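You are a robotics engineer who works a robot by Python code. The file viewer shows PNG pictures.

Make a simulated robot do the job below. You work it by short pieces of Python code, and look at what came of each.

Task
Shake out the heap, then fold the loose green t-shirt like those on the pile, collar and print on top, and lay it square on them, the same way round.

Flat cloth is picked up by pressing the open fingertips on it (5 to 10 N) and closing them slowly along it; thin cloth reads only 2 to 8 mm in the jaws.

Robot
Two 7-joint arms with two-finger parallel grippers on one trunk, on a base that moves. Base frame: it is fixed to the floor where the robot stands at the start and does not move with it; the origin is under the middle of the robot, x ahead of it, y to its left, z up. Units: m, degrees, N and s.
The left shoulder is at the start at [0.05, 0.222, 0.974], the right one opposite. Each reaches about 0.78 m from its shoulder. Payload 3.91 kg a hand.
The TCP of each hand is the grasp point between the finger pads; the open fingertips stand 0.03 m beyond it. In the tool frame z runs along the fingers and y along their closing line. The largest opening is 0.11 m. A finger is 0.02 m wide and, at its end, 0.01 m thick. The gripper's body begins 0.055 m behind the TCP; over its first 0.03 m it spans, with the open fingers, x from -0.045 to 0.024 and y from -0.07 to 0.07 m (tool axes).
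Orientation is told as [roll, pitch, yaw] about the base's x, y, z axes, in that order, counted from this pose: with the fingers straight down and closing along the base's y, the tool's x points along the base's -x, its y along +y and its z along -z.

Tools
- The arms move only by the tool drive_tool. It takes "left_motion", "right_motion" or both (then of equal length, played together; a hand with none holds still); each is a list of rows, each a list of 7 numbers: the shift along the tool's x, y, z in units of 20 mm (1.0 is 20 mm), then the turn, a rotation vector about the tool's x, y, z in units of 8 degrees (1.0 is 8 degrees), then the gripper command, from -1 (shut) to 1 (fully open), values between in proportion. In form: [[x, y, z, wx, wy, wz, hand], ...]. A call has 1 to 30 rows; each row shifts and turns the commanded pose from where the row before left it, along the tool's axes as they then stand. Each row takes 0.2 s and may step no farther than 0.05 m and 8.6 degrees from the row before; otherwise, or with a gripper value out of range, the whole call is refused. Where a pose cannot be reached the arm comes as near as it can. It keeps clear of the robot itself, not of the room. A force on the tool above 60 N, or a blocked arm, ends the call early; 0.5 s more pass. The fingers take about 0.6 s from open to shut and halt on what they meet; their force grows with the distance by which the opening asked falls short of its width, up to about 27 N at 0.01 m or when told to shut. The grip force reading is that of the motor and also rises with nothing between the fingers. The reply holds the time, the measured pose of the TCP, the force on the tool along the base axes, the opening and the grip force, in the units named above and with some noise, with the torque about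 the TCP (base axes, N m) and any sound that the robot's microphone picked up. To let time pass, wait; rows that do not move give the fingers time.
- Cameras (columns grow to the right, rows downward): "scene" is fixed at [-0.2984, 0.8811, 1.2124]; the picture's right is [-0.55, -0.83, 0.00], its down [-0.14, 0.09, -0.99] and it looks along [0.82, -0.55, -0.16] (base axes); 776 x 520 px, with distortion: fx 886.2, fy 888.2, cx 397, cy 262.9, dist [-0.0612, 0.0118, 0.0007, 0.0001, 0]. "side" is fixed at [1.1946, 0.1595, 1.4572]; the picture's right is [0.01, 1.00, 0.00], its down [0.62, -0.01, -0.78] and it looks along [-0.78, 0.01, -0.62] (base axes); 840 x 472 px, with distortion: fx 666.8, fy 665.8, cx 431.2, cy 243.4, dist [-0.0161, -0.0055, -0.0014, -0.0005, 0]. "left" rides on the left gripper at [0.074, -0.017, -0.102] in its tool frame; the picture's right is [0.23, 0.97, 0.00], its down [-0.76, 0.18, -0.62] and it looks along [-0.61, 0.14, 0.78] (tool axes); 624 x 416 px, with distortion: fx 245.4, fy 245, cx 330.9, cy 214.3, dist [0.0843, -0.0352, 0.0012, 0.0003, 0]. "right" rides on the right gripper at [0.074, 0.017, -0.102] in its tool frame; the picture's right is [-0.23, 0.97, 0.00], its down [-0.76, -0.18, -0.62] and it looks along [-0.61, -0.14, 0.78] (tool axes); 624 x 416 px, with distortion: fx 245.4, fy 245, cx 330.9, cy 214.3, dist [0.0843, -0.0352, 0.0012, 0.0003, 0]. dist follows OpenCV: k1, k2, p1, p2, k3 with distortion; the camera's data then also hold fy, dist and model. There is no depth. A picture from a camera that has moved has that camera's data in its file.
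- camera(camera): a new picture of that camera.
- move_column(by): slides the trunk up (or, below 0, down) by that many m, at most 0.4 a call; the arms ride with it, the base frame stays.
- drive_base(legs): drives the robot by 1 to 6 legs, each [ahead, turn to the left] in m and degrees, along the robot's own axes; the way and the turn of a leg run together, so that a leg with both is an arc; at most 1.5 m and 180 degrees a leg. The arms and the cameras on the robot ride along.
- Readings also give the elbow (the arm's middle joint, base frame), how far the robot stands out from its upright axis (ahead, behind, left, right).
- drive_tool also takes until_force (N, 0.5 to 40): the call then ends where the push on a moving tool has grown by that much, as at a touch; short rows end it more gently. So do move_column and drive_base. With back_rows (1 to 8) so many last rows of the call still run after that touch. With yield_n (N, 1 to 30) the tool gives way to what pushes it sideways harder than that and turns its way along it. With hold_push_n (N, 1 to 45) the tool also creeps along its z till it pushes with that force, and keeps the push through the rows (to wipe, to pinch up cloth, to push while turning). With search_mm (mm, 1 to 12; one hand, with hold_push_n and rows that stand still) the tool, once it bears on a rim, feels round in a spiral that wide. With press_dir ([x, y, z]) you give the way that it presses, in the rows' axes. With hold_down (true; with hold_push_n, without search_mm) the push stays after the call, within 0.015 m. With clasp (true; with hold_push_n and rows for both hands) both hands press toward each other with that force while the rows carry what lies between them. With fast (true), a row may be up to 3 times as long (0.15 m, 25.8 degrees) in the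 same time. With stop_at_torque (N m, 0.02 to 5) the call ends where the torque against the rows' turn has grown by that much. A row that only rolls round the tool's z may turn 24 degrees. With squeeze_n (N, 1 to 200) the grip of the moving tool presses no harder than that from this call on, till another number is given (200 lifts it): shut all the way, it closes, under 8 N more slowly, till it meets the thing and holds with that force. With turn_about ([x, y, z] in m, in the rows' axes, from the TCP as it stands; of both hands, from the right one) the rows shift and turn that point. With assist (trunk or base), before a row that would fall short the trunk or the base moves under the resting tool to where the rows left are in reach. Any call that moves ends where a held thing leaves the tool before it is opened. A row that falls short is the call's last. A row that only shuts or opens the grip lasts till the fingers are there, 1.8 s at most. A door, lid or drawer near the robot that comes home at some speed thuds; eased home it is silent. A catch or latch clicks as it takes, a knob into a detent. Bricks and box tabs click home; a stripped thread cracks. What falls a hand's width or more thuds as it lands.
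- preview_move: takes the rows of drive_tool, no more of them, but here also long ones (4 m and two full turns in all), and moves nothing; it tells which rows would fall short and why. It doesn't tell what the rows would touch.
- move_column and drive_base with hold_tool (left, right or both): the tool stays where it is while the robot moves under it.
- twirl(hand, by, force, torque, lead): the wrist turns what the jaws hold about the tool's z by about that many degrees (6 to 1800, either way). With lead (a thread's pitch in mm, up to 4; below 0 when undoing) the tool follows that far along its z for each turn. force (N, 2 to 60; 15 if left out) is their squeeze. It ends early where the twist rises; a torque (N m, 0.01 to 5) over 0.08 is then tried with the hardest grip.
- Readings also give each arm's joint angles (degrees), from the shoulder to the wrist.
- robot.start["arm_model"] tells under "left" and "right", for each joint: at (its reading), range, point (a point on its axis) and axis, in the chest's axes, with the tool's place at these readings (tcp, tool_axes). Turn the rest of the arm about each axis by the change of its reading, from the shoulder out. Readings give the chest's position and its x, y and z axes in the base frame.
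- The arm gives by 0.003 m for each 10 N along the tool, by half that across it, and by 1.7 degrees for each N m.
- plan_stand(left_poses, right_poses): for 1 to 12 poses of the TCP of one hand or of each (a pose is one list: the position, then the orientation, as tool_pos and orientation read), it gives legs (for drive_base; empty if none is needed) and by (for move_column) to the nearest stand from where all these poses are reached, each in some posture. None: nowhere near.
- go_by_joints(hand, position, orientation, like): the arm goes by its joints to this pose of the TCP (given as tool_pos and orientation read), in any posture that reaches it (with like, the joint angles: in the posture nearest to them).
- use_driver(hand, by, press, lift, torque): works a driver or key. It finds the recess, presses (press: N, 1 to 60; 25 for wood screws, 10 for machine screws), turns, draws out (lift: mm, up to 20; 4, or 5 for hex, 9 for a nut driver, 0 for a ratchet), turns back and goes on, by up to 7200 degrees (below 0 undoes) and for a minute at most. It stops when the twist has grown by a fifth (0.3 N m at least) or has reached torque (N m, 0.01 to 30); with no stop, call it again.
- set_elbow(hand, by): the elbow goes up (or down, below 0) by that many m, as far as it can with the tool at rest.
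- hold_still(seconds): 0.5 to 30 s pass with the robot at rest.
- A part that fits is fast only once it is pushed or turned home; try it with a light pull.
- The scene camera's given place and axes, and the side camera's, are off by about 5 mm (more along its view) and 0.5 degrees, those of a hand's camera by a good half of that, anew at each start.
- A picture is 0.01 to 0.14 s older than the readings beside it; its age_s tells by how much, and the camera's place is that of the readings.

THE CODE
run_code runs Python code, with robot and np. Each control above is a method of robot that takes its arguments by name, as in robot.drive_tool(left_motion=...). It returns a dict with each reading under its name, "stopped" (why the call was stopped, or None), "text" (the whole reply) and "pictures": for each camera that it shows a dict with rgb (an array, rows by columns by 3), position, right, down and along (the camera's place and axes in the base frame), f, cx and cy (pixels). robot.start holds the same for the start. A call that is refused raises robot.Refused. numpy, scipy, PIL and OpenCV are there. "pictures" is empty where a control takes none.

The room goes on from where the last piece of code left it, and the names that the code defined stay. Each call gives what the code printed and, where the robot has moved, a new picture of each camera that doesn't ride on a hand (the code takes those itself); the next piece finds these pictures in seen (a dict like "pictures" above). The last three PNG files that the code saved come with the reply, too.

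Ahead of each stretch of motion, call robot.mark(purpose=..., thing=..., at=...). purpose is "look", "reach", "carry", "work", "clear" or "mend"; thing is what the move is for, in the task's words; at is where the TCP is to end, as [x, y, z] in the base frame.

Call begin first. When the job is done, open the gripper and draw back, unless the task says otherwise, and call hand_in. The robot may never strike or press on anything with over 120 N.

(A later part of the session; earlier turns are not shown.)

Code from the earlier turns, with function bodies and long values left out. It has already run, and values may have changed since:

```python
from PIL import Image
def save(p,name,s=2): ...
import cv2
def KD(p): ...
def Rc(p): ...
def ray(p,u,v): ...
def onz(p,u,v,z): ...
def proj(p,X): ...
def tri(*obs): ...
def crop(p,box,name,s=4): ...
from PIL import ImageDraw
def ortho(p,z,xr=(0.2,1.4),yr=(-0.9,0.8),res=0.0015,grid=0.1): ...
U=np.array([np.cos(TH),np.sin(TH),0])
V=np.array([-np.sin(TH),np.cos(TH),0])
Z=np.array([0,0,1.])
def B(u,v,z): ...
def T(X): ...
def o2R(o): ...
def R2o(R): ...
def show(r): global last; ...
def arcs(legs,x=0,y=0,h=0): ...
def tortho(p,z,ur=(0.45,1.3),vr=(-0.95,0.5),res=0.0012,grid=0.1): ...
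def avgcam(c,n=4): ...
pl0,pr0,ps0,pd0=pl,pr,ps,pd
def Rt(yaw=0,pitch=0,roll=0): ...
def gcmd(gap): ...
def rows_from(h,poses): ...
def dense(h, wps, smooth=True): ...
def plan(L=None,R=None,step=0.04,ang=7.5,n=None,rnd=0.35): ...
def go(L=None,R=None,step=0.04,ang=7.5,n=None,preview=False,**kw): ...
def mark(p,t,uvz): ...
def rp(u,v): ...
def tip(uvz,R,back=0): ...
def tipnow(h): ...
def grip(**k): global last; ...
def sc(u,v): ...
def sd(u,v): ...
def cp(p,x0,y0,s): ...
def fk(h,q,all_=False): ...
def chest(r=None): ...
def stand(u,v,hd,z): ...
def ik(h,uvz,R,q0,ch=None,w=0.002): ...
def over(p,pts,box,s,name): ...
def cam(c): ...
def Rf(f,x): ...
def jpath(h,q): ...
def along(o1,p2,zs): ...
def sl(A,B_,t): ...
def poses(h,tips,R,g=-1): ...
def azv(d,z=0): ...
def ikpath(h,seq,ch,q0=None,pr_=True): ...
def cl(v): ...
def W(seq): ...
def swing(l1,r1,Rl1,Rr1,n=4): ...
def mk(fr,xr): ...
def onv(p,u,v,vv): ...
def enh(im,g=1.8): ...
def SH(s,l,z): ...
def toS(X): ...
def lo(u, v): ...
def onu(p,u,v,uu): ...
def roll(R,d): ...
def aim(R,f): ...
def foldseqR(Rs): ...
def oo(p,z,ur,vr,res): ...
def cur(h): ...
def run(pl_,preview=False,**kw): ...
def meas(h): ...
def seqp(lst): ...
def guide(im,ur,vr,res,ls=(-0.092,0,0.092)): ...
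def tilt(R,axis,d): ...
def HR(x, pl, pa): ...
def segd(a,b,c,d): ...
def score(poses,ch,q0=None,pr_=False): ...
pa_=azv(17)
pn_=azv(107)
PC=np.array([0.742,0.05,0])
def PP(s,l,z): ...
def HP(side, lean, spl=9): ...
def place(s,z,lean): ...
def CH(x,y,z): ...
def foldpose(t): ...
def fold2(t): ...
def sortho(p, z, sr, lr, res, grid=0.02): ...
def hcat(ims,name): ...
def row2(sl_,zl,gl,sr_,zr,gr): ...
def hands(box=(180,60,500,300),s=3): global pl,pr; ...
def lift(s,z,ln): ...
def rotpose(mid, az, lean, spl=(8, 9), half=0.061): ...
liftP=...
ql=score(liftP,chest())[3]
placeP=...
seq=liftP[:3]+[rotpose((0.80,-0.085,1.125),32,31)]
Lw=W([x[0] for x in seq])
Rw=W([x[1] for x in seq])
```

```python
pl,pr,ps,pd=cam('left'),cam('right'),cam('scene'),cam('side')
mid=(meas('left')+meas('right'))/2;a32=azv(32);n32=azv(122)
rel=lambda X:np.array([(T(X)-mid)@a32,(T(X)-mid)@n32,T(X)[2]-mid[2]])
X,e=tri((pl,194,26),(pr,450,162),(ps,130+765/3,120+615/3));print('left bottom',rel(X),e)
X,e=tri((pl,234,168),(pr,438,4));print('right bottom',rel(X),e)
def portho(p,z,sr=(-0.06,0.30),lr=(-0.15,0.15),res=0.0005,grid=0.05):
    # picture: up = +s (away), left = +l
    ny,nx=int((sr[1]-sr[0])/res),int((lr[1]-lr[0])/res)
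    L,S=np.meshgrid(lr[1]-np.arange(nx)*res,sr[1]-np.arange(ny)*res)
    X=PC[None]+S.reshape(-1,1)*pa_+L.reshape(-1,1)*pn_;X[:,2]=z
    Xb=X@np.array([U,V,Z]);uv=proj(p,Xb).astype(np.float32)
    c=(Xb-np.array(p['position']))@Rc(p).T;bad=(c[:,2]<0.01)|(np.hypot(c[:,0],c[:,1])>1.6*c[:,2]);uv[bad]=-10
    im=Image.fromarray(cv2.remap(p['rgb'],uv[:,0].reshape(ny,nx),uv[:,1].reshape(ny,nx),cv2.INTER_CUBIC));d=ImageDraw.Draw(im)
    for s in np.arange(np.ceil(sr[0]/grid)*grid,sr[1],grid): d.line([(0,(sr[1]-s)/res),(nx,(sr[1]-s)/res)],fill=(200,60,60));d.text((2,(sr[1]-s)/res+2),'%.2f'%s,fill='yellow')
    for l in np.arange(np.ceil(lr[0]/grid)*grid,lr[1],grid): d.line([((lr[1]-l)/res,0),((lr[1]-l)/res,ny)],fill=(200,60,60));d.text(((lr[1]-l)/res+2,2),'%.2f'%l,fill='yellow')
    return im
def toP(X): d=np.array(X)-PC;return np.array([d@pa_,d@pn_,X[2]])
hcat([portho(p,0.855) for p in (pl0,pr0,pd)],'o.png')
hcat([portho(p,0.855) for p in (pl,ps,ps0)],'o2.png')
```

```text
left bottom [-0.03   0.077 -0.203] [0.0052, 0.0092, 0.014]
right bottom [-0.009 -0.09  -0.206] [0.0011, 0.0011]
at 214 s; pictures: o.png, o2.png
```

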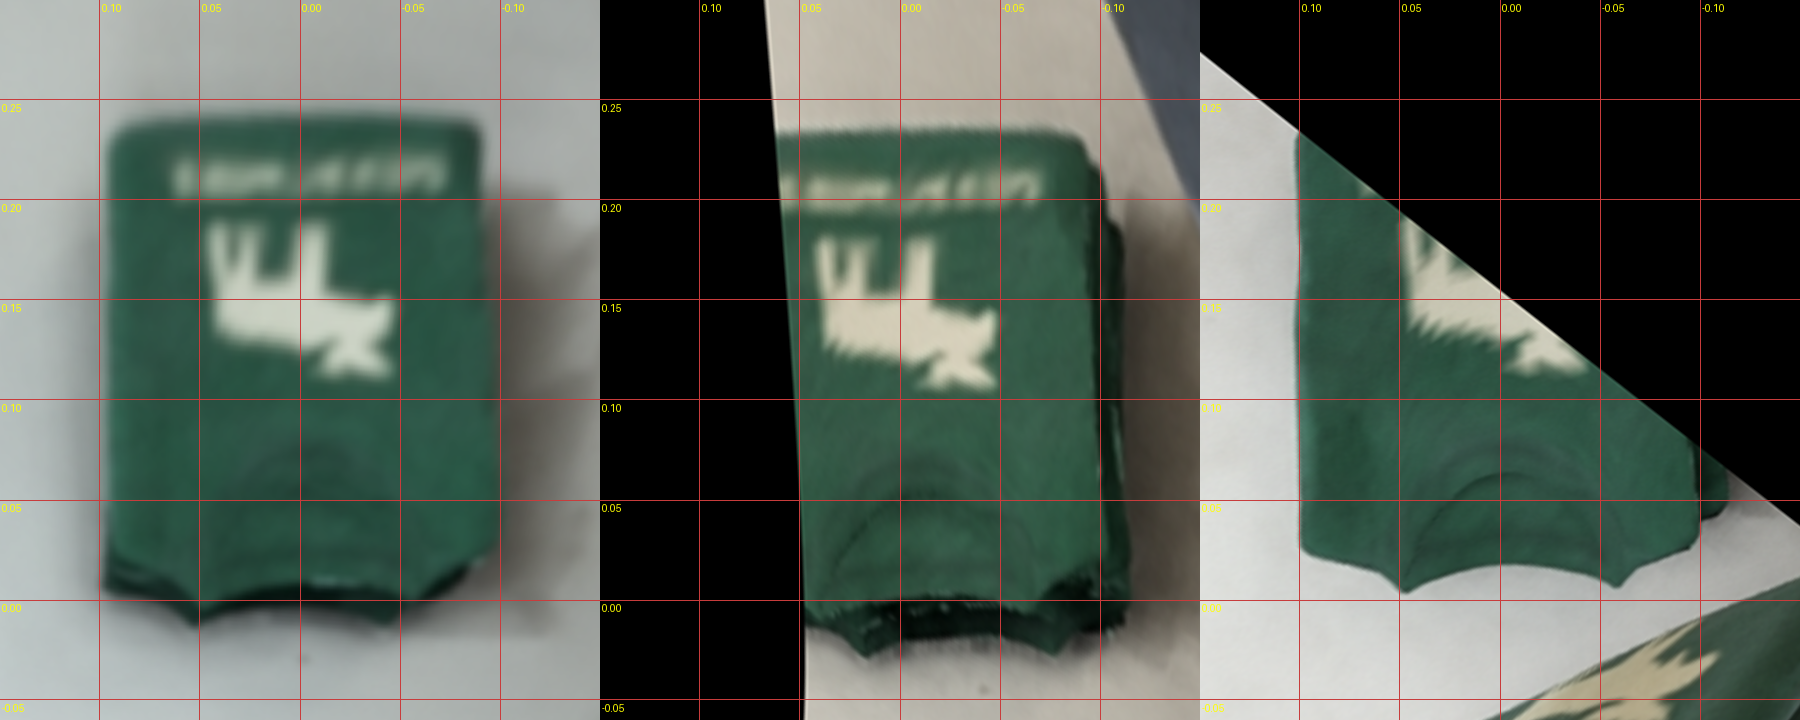

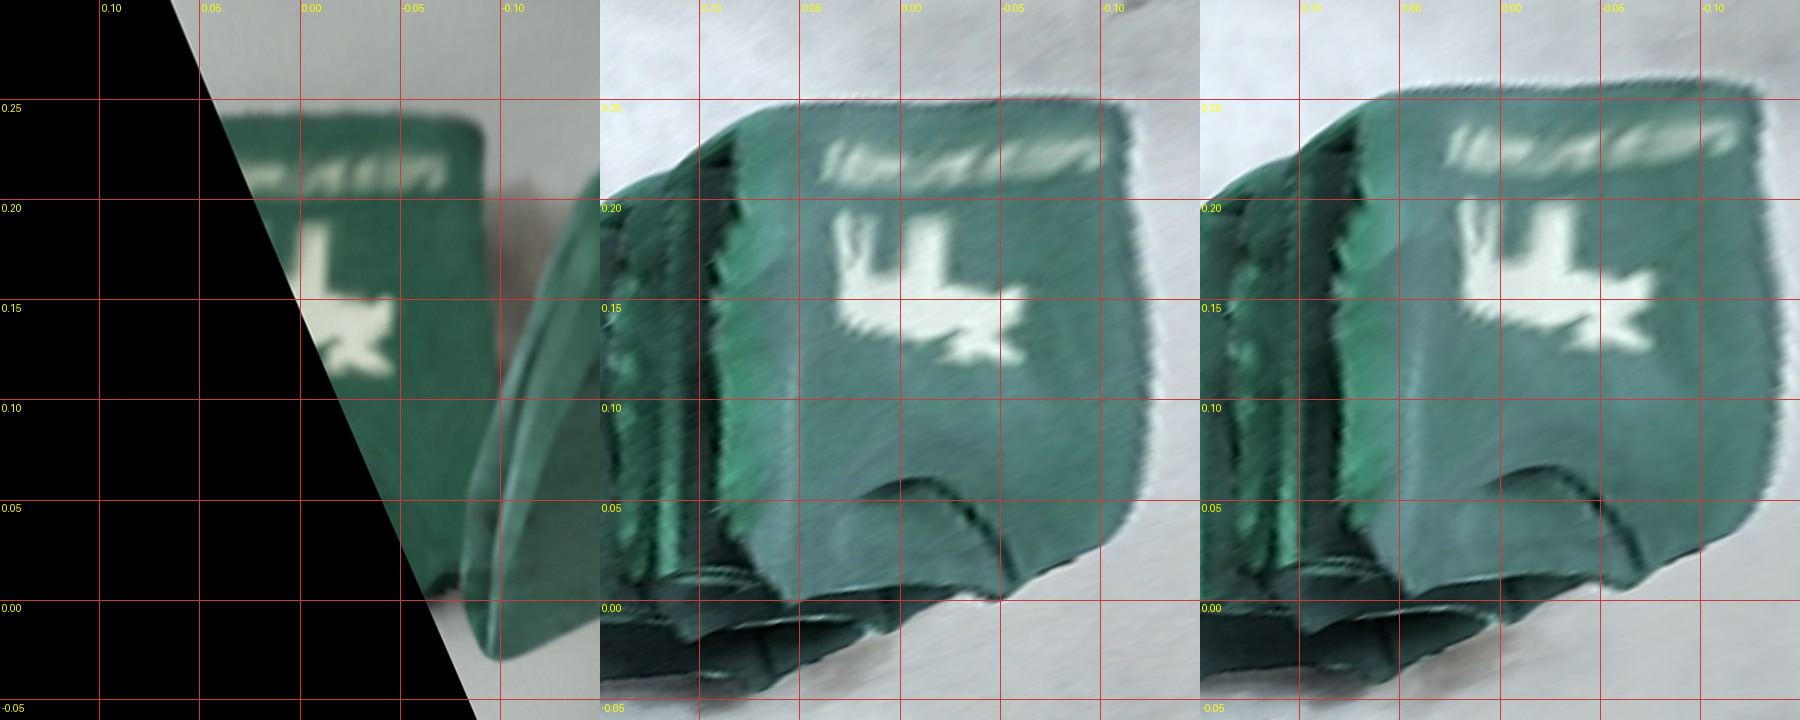

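```python
seq=[rotpose(PP(0.14,-0.045,1.118),22,37),rotpose(PP(0.215,-0.003,1.10),17,41),rotpose(PP(0.228,0.003,1.088),17,42)]
Lw=W([x[0] for x in seq]);Rw=W([x[1] for x in seq])
r=go(Lw,Rw,step=0.02,ang=5,preview=True)
if 'every row' in r['text']:
    r=go(Lw,Rw,step=0.02,ang=5)
    hands((0,0,624,416),1.5);ps=cam('scene');crop(ps,(80,130,420,460),'s.png',3)
    print(toP(meas('left')),toP(meas('right')))
```

```text
every row is in reach
t 217.0 stopped None base [0.4238, -0.1152, 41.7] chest z 1.1116
  left uvz [0.921 0.176 1.109] ori [42.3, -6.2, -58.5] F [1.1, 1.2, 1.7] gap 0.0059 gf 14.9 q [105.1, 29.5, -90.3, 59.1, 87.6, -61.4, -66.1]
  right uvz [0.96  0.051 1.11 ] ori [-42.3, -6.7, 133.2] F [-0.9, 4.6, 2.7] gap 0.005 gf 27.0 q [104.9, -12.6, -87.9, 29.0, -106.3, 66.7, 136.5]
   left joints allow a turn about the tool's z of [100.0, -240.0]
   right joints allow a turn about the tool's z of [30.0, -310.0]
[0.228 0.064 1.087] [ 0.228 -0.058  1.088]
at 218 s; pictures: scene, side, h.png, s.png
```

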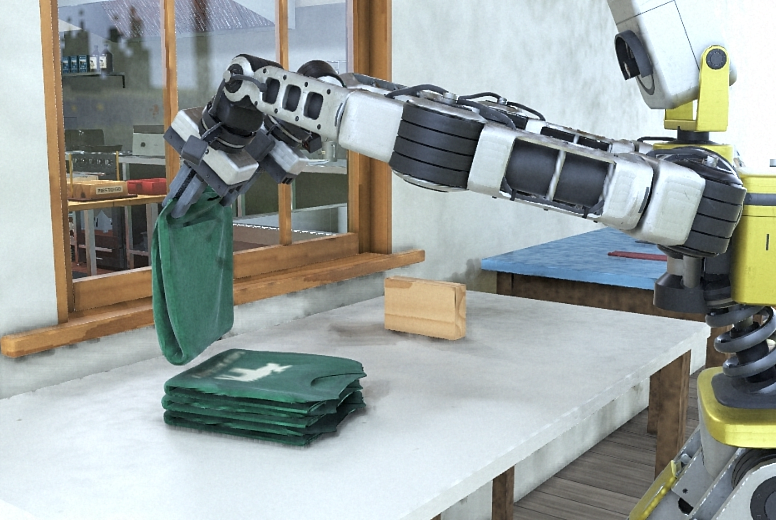

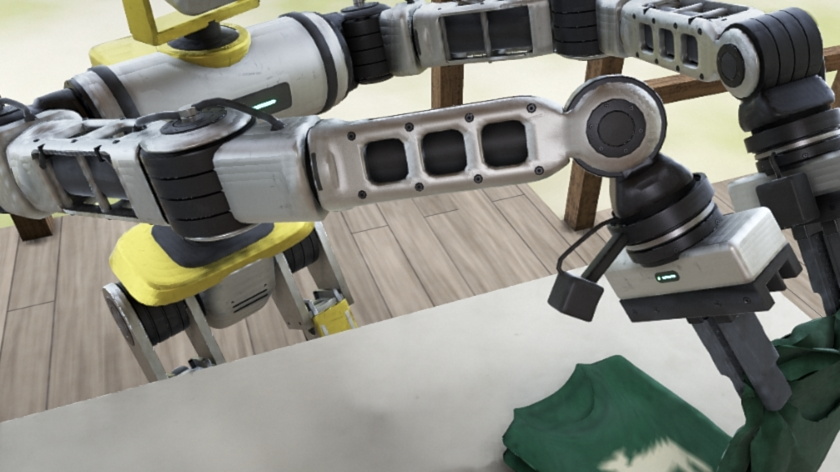

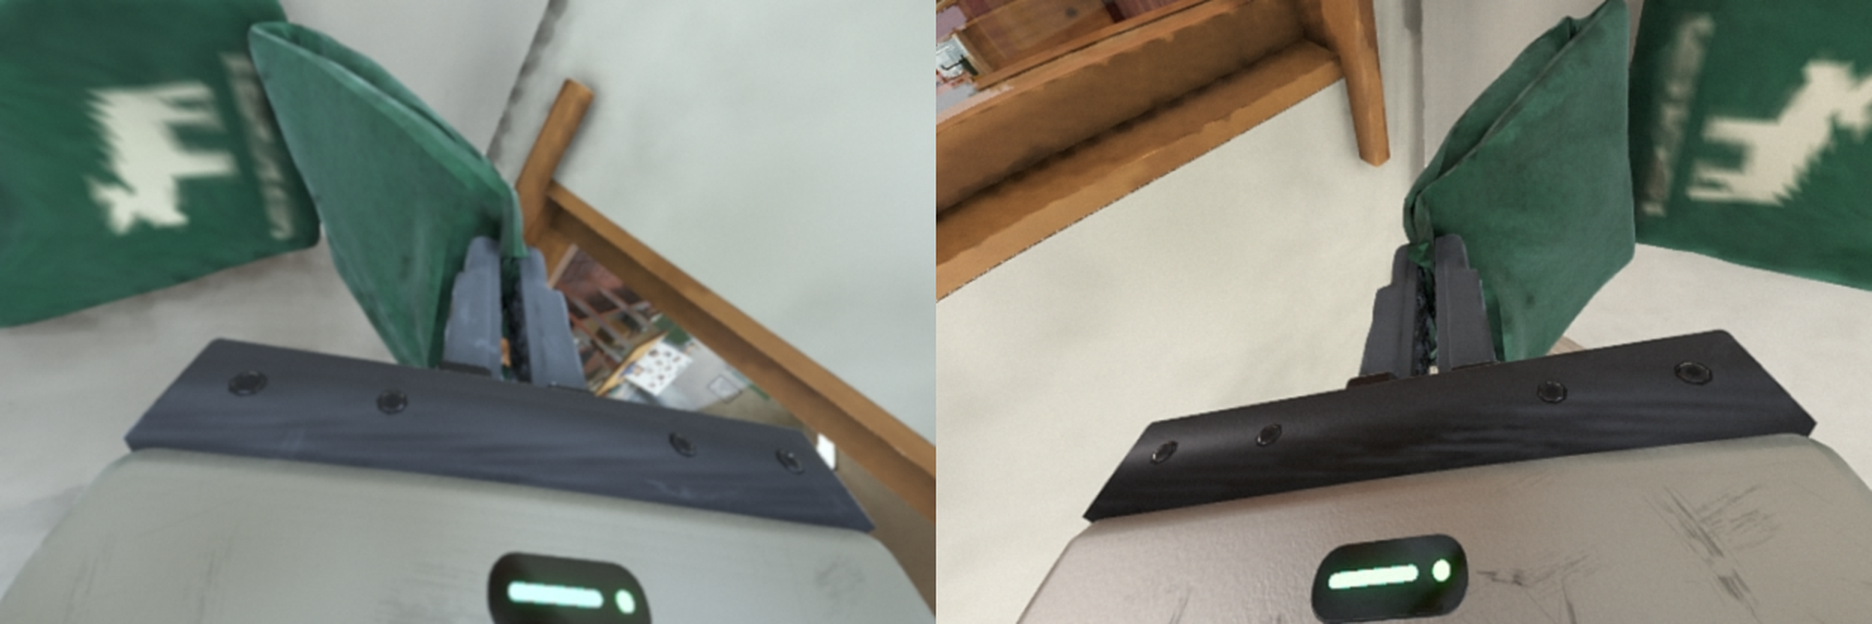

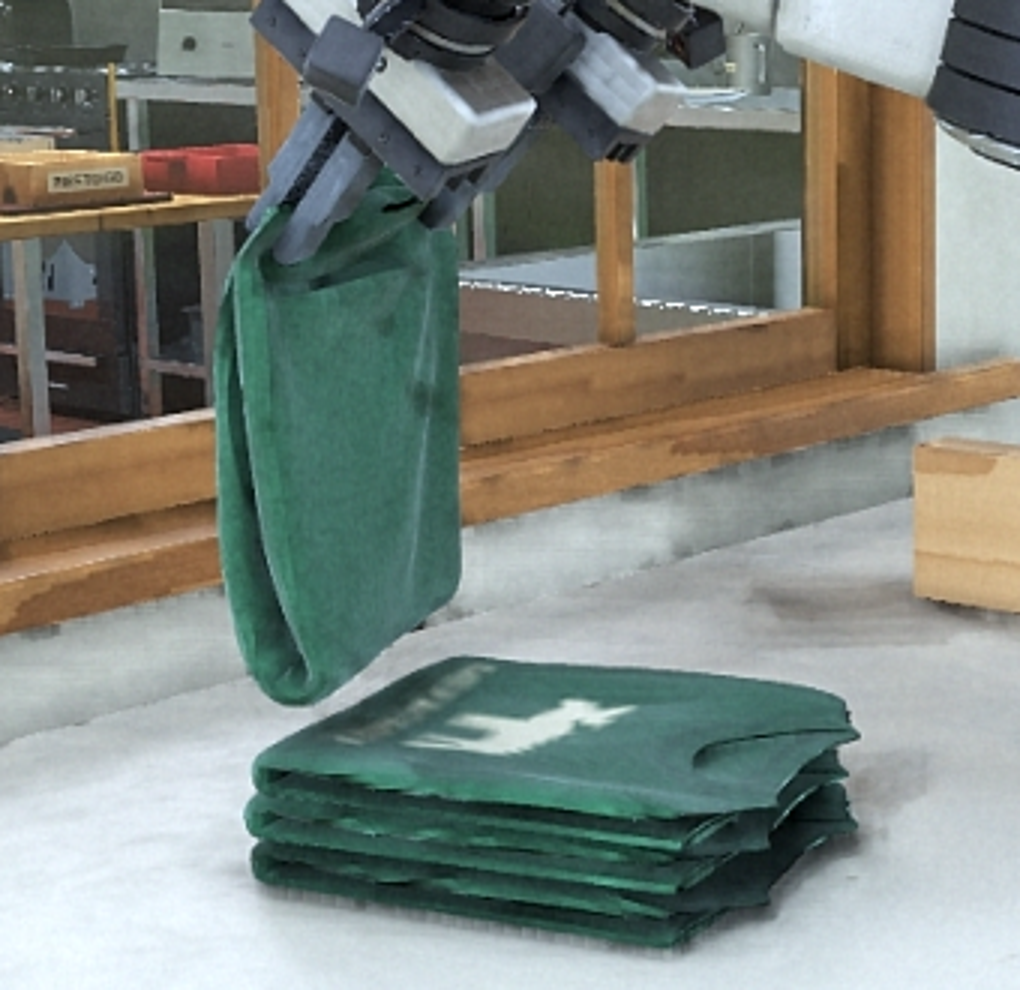

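```python
f=cp(ps,80,130,3)
X,e=tri((pl,171,18),(pr,462,171),f(292,703));print('left bottom',toP(T(X)),e)
X,e=tri((pl,224,181),(pr,452,-2),f(440,603));print('right bottom',toP(T(X)),e)
# pile heights: moose antler tip, far corners
X,e=tri((pl,58,121),(pr,612,42),f(636,707));print('antler',toP(T(X)),e)
X,e=tri((pl,211,163),f(462,658));print('FR',toP(T(X)),e)
X,e=tri((pr,466,161),f(253,770));print('FL',toP(T(X)),e)
pd=cam('side')
X,e=tri((pd,581,363),f(777,806));print('collar L',toP(T(X)),e)
X,e=tri((pd,515,409),f(859,736));print('collar R',toP(T(X)),e)
```

```text
left bottom [0.213 0.085 0.887] [0.0016, 0.0023, 0.0023]
right bottom [ 0.242 -0.094  0.891] [0.0061, 0.0037, 0.0041]
antler [ 0.117 -0.034  0.849] [0.0195, 0.017, 0.0155]
FR [ 0.233 -0.09   0.86 ] [0.002, 0.002]
FL [0.222 0.098 0.856] [0.0063, 0.0063]
collar L [0.002 0.053 0.853] [0.0036, 0.0036]
collar R [ 0.005 -0.057  0.852] [0.0015, 0.0015]
at 220 s; pictures: none, as the robot has not moved
```

```python
def lay(sl_,sr_,z,lean,dl=0.002):
    return [(PP(sl_,0.061+dl,z),rotpose((0,0,0),17,lean)[0][1]),(PP(sr_,-0.061+dl,z),rotpose((0,0,0),17,lean)[1][1])]
seq=[lay(0.247,0.235,1.072,46),lay(0.238,0.230,1.052,46),lay(0.195,0.191,1.035,44),lay(0.135,0.133,1.0,41),lay(0.087,0.086,0.952,38,0.001)]
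Lw=W([x[0] for x in seq]);Rw=W([x[1] for x in seq])
r=go(Lw,Rw,step=0.015,ang=4,preview=True)
if 'every row' in r['text']:
    r=go(Lw,Rw,step=0.015,ang=4)
    hands((0,0,624,416),1.5);ps=cam('scene');crop(ps,(130,240,420,460),'s.png',4)
    print(toP(meas('left')),toP(meas('right')))
```

```text
every row is in reach
t 223.5 stopped None base [0.4238, -0.1152, 41.7] chest z 1.1115
  left uvz [0.789 0.134 0.974] ori [38.4, -6.2, -57.9] F [0.1, 1.8, 1.4] gap 0.0056 gf 27.0 q [99.7, 53.5, -100.3, 106.5, 69.1, -55.4, -36.3]
  right uvz [0.826 0.007 0.976] ori [-38.2, -6.9, 132.4] F [-2.1, 2.5, 1.3] gap 0.005 gf 26.7 q [86.6, 5.5, -83.6, 86.1, -130.4, 82.9, 172.5]
   left joints allow a turn about the tool's z of [140.0, -220.0]
   right joints allow a turn about the tool's z of [20.0, -360.0]
[0.087 0.062 0.951] [ 0.086 -0.061  0.952]
at 224 s; pictures: scene, side, h.png, s.png
```

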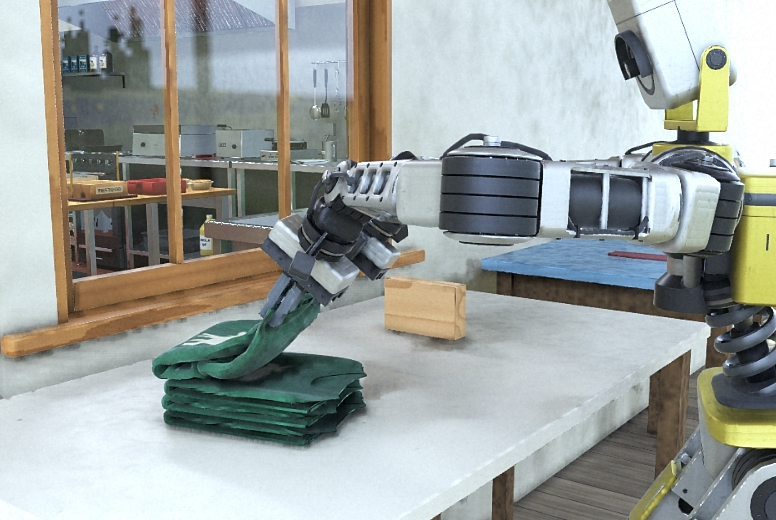

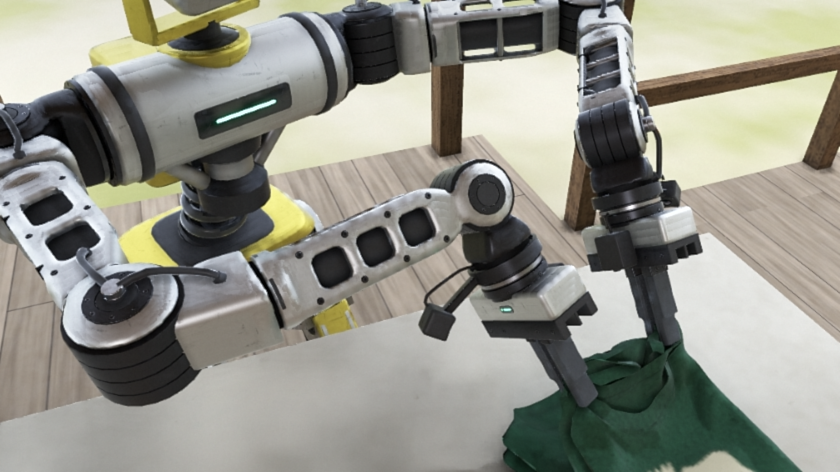

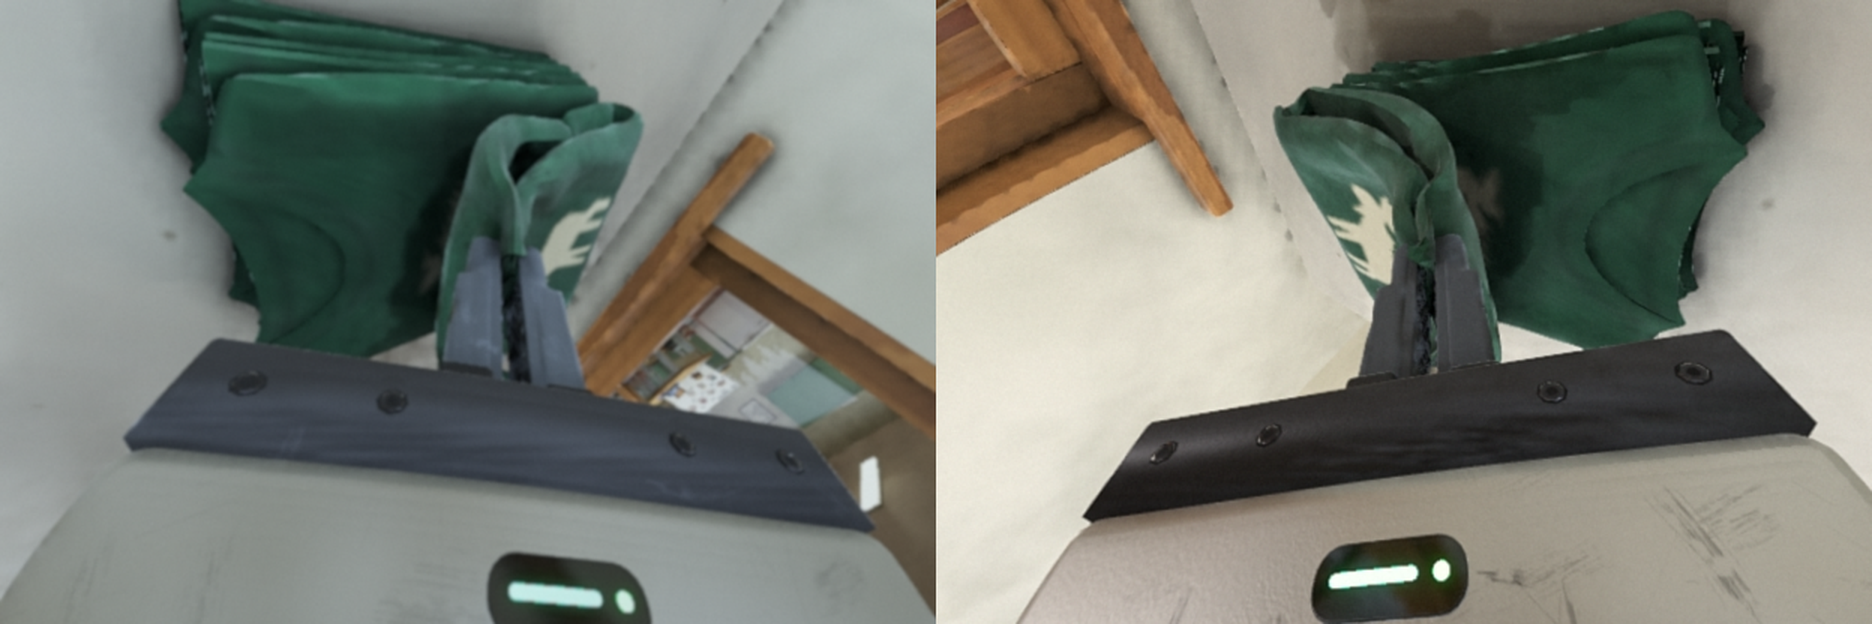

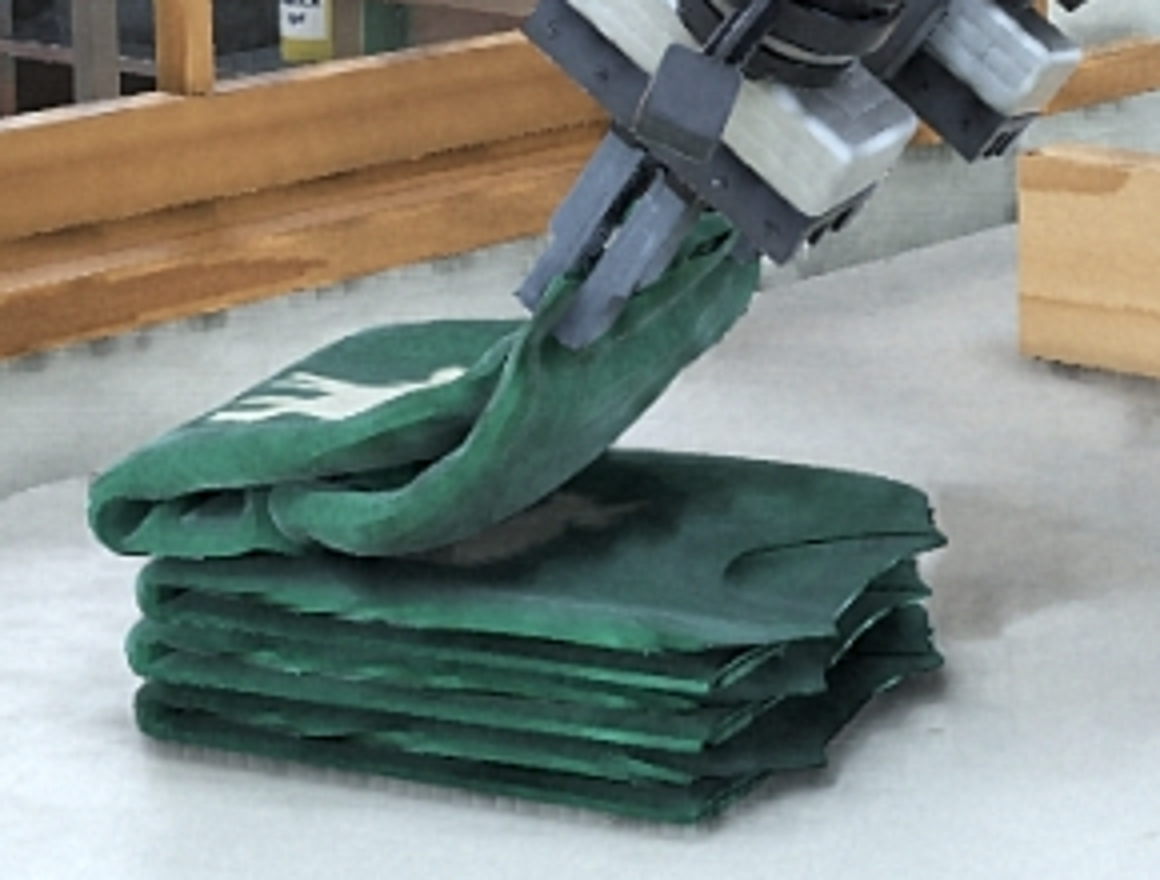

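```python
seq=[lay(0.058,0.058,0.912,37,0.0),lay(0.044,0.044,0.885,36,-0.001),lay(0.041,0.041,0.871,36,-0.001)]
Lw=W([x[0] for x in seq]);Rw=W([x[1] for x in seq])
r=go(Lw,Rw,step=0.012,ang=4,preview=True)
if 'every row' in r['text']:
    r=go(Lw,Rw,step=0.012,ang=4)
    hands((0,0,624,416),1.5);ps=cam('scene');crop(ps,(130,280,420,460),'s.png',4.5);crop(cam('side'),(480,300,780,472),'d.png',4)
    print(toP(meas('left')),toP(meas('right')))
```

```text
every row is in reach
t 225.9 stopped None base [0.4237, -0.1153, 41.7] chest z 1.1108
  left uvz [0.745 0.118 0.897] ori [36.7, -6.7, -57.8] F [0.5, 0.2, 7.0] gap 0.0058 gf 27.2 q [91.8, 57.8, -104.7, 115.3, 55.8, -51.2, -26.3]
  right uvz [ 0.785 -0.007  0.898] ori [-36.8, -7.3, 132.4] F [-1.2, 5.7, 5.2] gap 0.0052 gf 26.7 q [67.7, 5.7, -77.6, 93.9, -147.4, 88.8, 172.5]
   left joints allow a turn about the tool's z of [170.0, -210.0]
   right joints allow a turn about the tool's z of [10.0, -360.0]
[0.041 0.06  0.874] [ 0.042 -0.062  0.874]
at 227 s; pictures: scene, side, h.png, s.png, d.png
```

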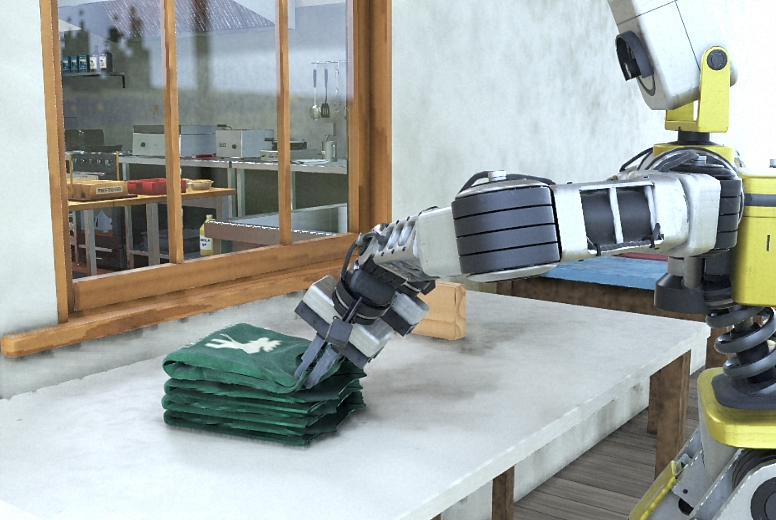

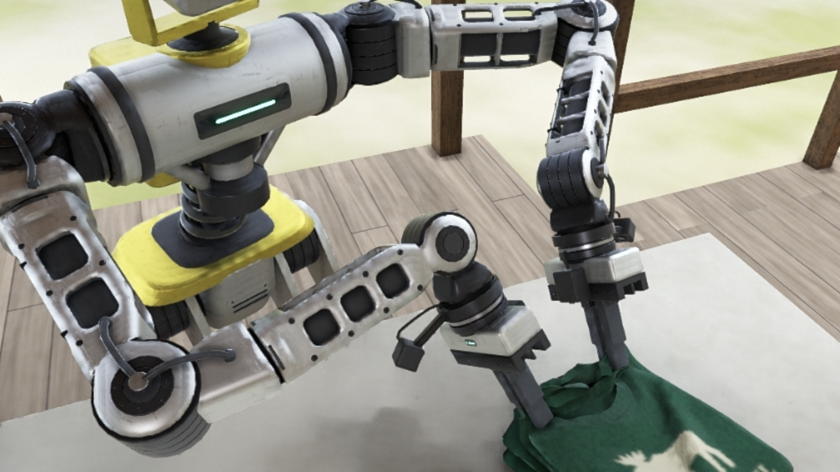

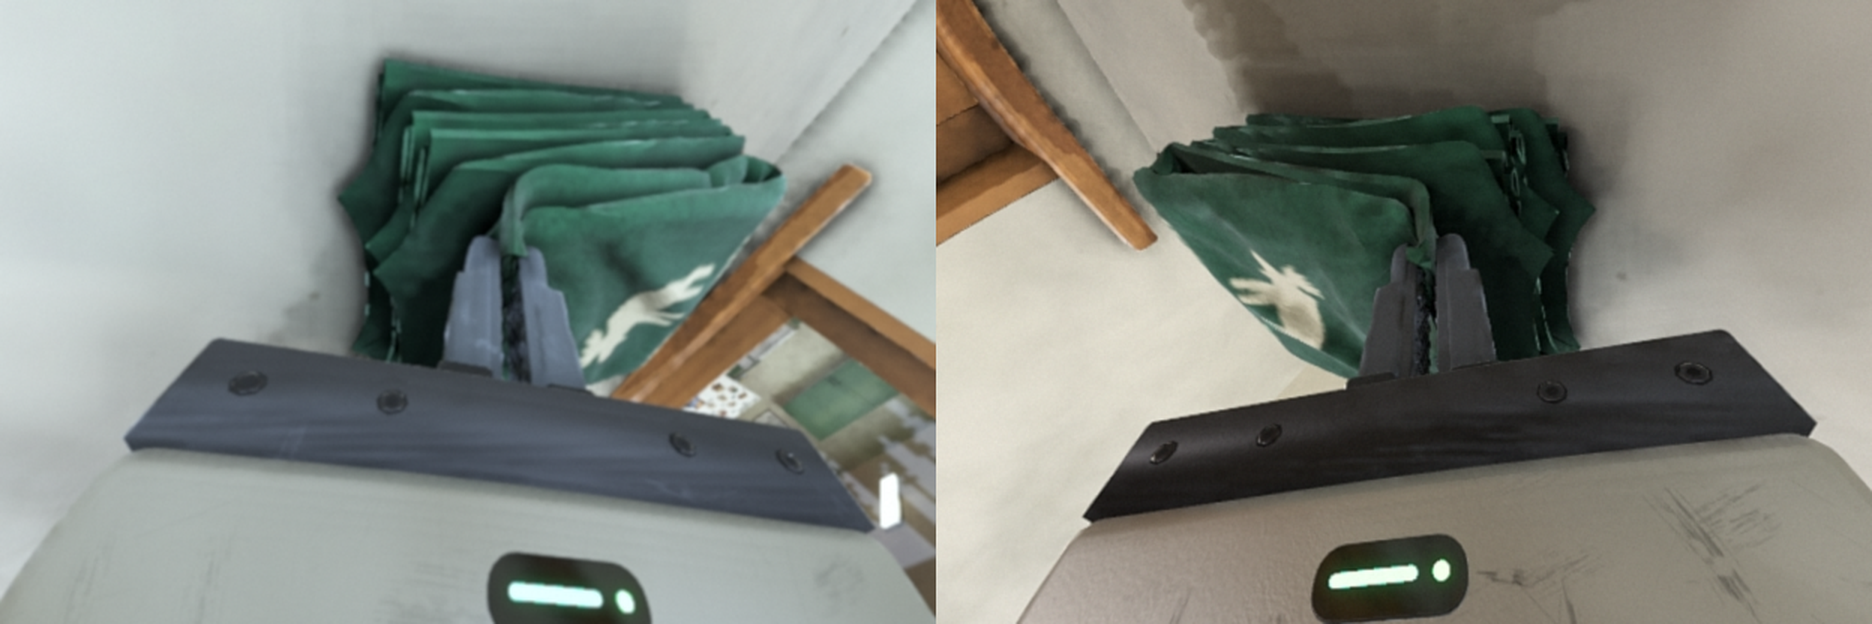

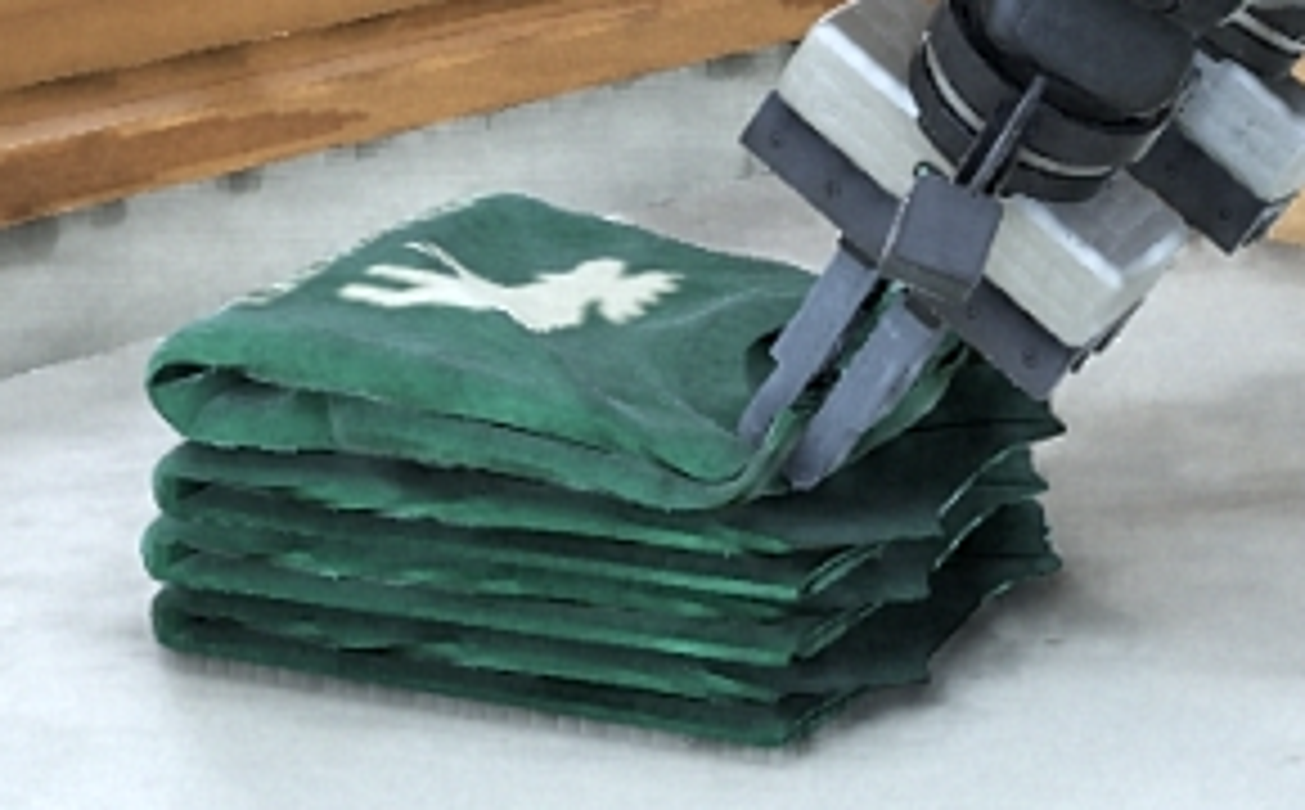

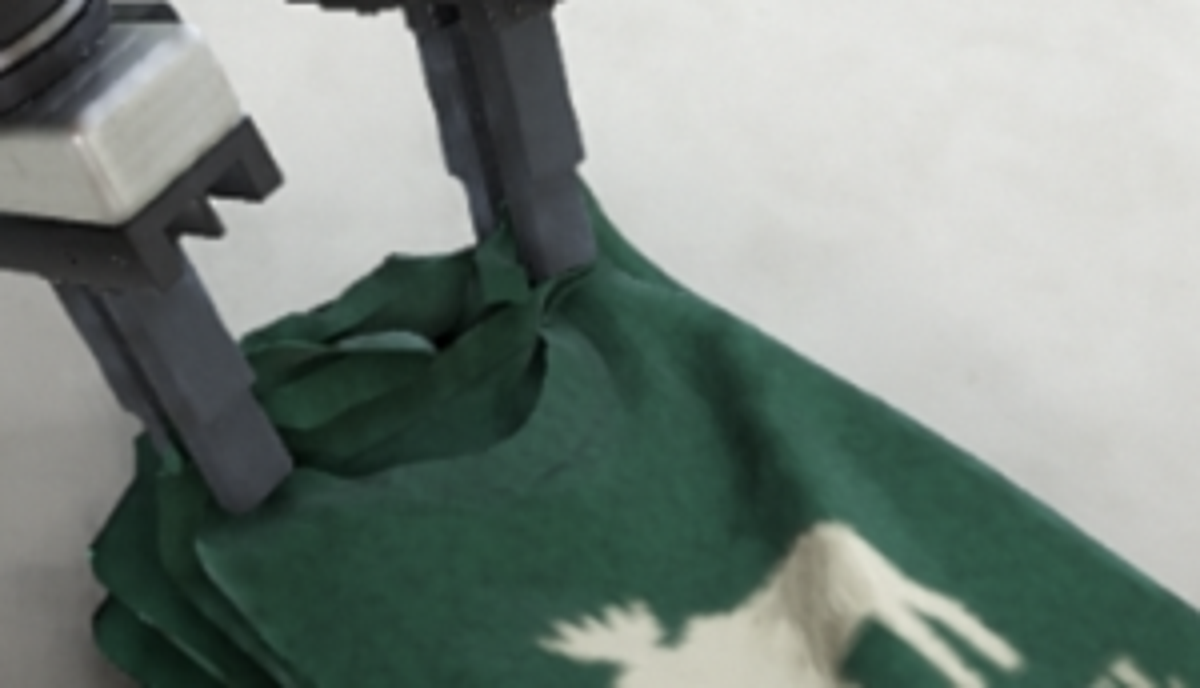

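```python
Ls=[];Rs=[]
for s,z,ln,gap in [(0.040,0.876,36,0.012),(0.035,0.880,35,0.022),(0.029,0.884,34,0.034),(0.022,0.889,32,0.046),(0.013,0.897,30,0.055),(0.005,0.912,28,0.055),(0.0,0.935,26,0.055),(0.0,0.96,24,0.055)]:
    a,b=lay(s,s,z,ln,-0.001);Ls.append((*a,gcmd(gap)));Rs.append((*b,gcmd(gap)))
P={'left':seqp(Ls),'right':seqp(Rs)}
r=run(P,preview=True)
if 'every row' in r['text']:
    mark('clear','folded green t-shirt',tip(*Ls[-1][:2]))
    r=run(P)
    hands((0,0,624,416),1.5);ps=cam('scene');crop(ps,(130,280,420,460),'s.png',4.5);crop(cam('side'),(480,300,780,472),'d.png',4)
```

```text
every row is in reach
t 232.0 stopped None base [0.4238, -0.1153, 41.7] chest z 1.1111
  left uvz [0.711 0.108 0.987] ori [24.2, -7.4, -56.3] F [0.3, 0.2, -1.1] gap 0.0545 gf 0.0 q [105.6, 58.7, -99.2, 116.2, 84.8, -69.2, -37.1]
  right uvz [ 0.75  -0.018  0.987] ori [-24.3, -8.2, 130.9] F [-1.7, 6.1, 1.0] gap 0.0553 gf 0.1 q [74.8, 1.7, -65.0, 94.9, -129.2, 104.3, 170.8]
   left joints allow a turn about the tool's z of [130.0, -210.0]
   right joints allow a turn about the tool's z of [10.0, -350.0]
at 232 s; pictures: scene, side, h.png, s.png, d.png
```

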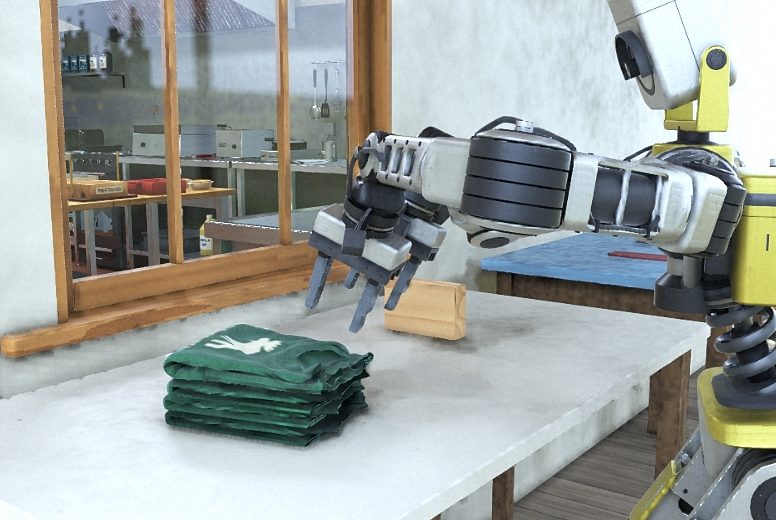

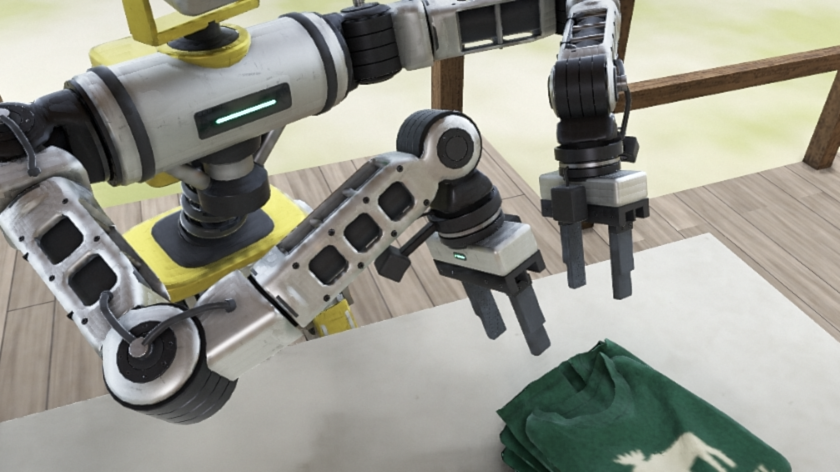

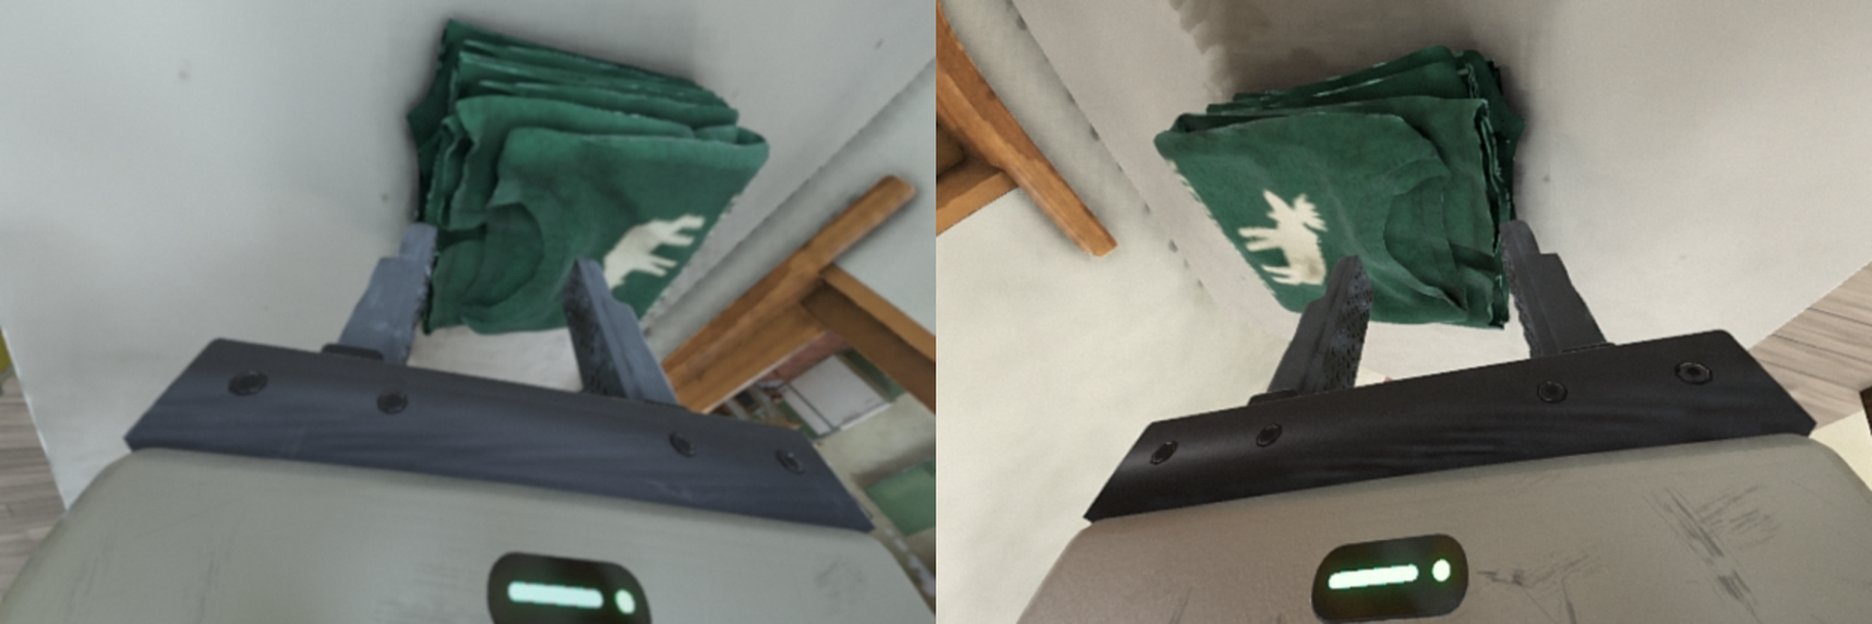

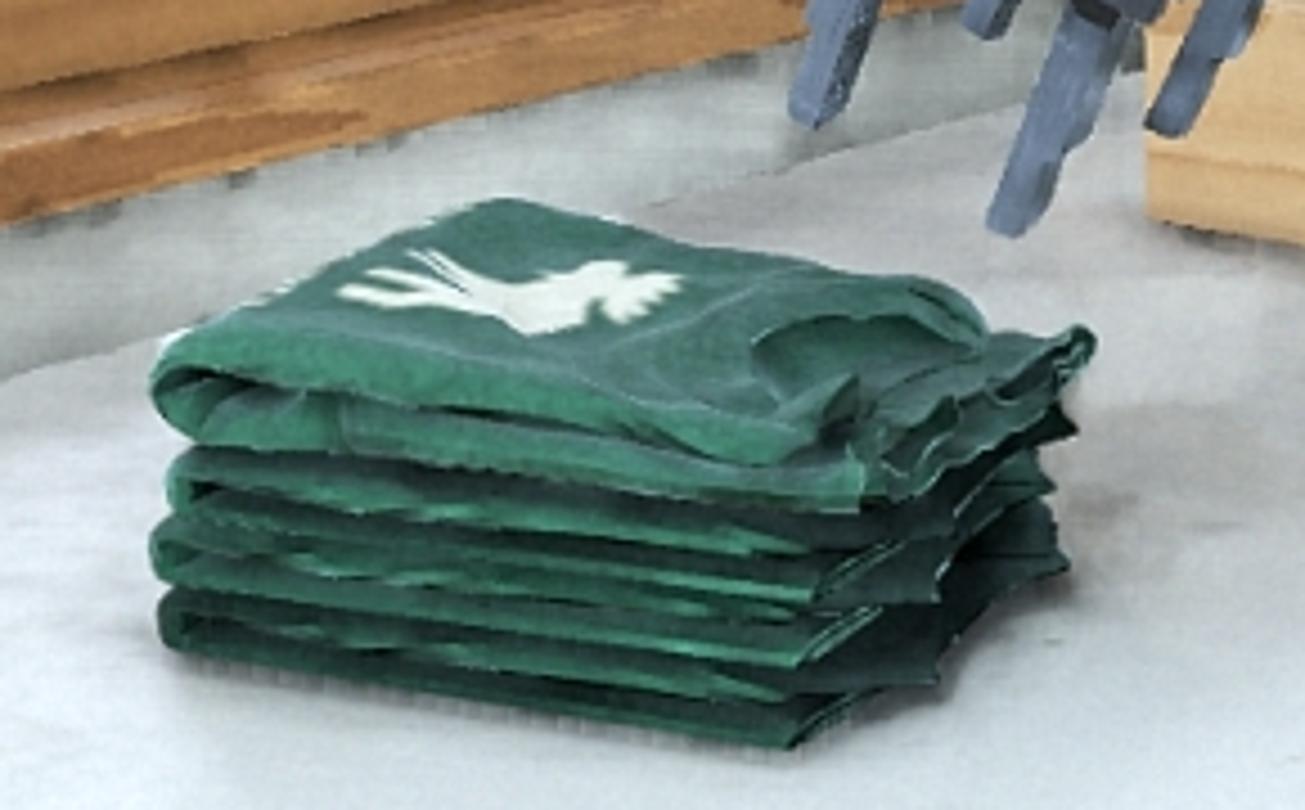

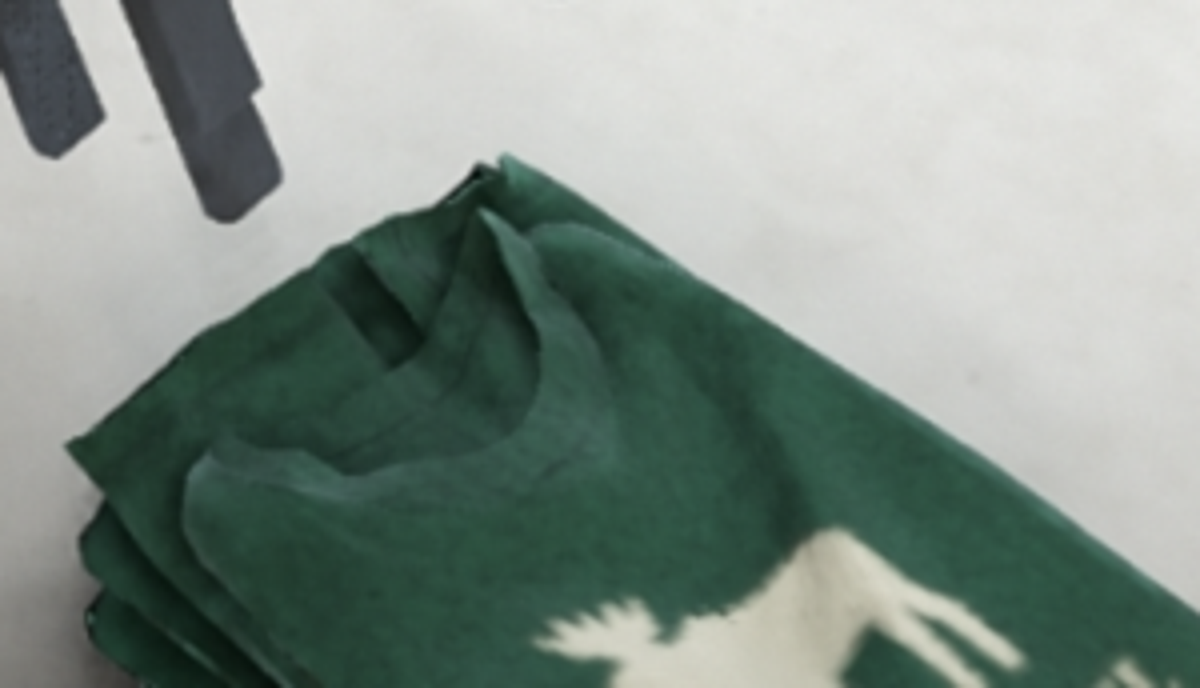

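```python
pl,pr,ps,pd=[avgcam(c,4) for c in ('left','right','scene','side')]
hcat([portho(p,0.885) for p in (pl,pr,pd)],'o.png')
hcat([portho(p,0.868) for p in (pl,pr,pd)],'o2.png')
a=Image.fromarray(np.hstack([pl['rgb'][0:240,250:530],pr['rgb'][0:240,130:410]]));a=a.resize((int(a.width*3.4),int(a.height*3.4)),Image.LANCZOS);a.save('h.png')
```

```text
at 232 s; pictures: o.png, o2.png, h.png
```

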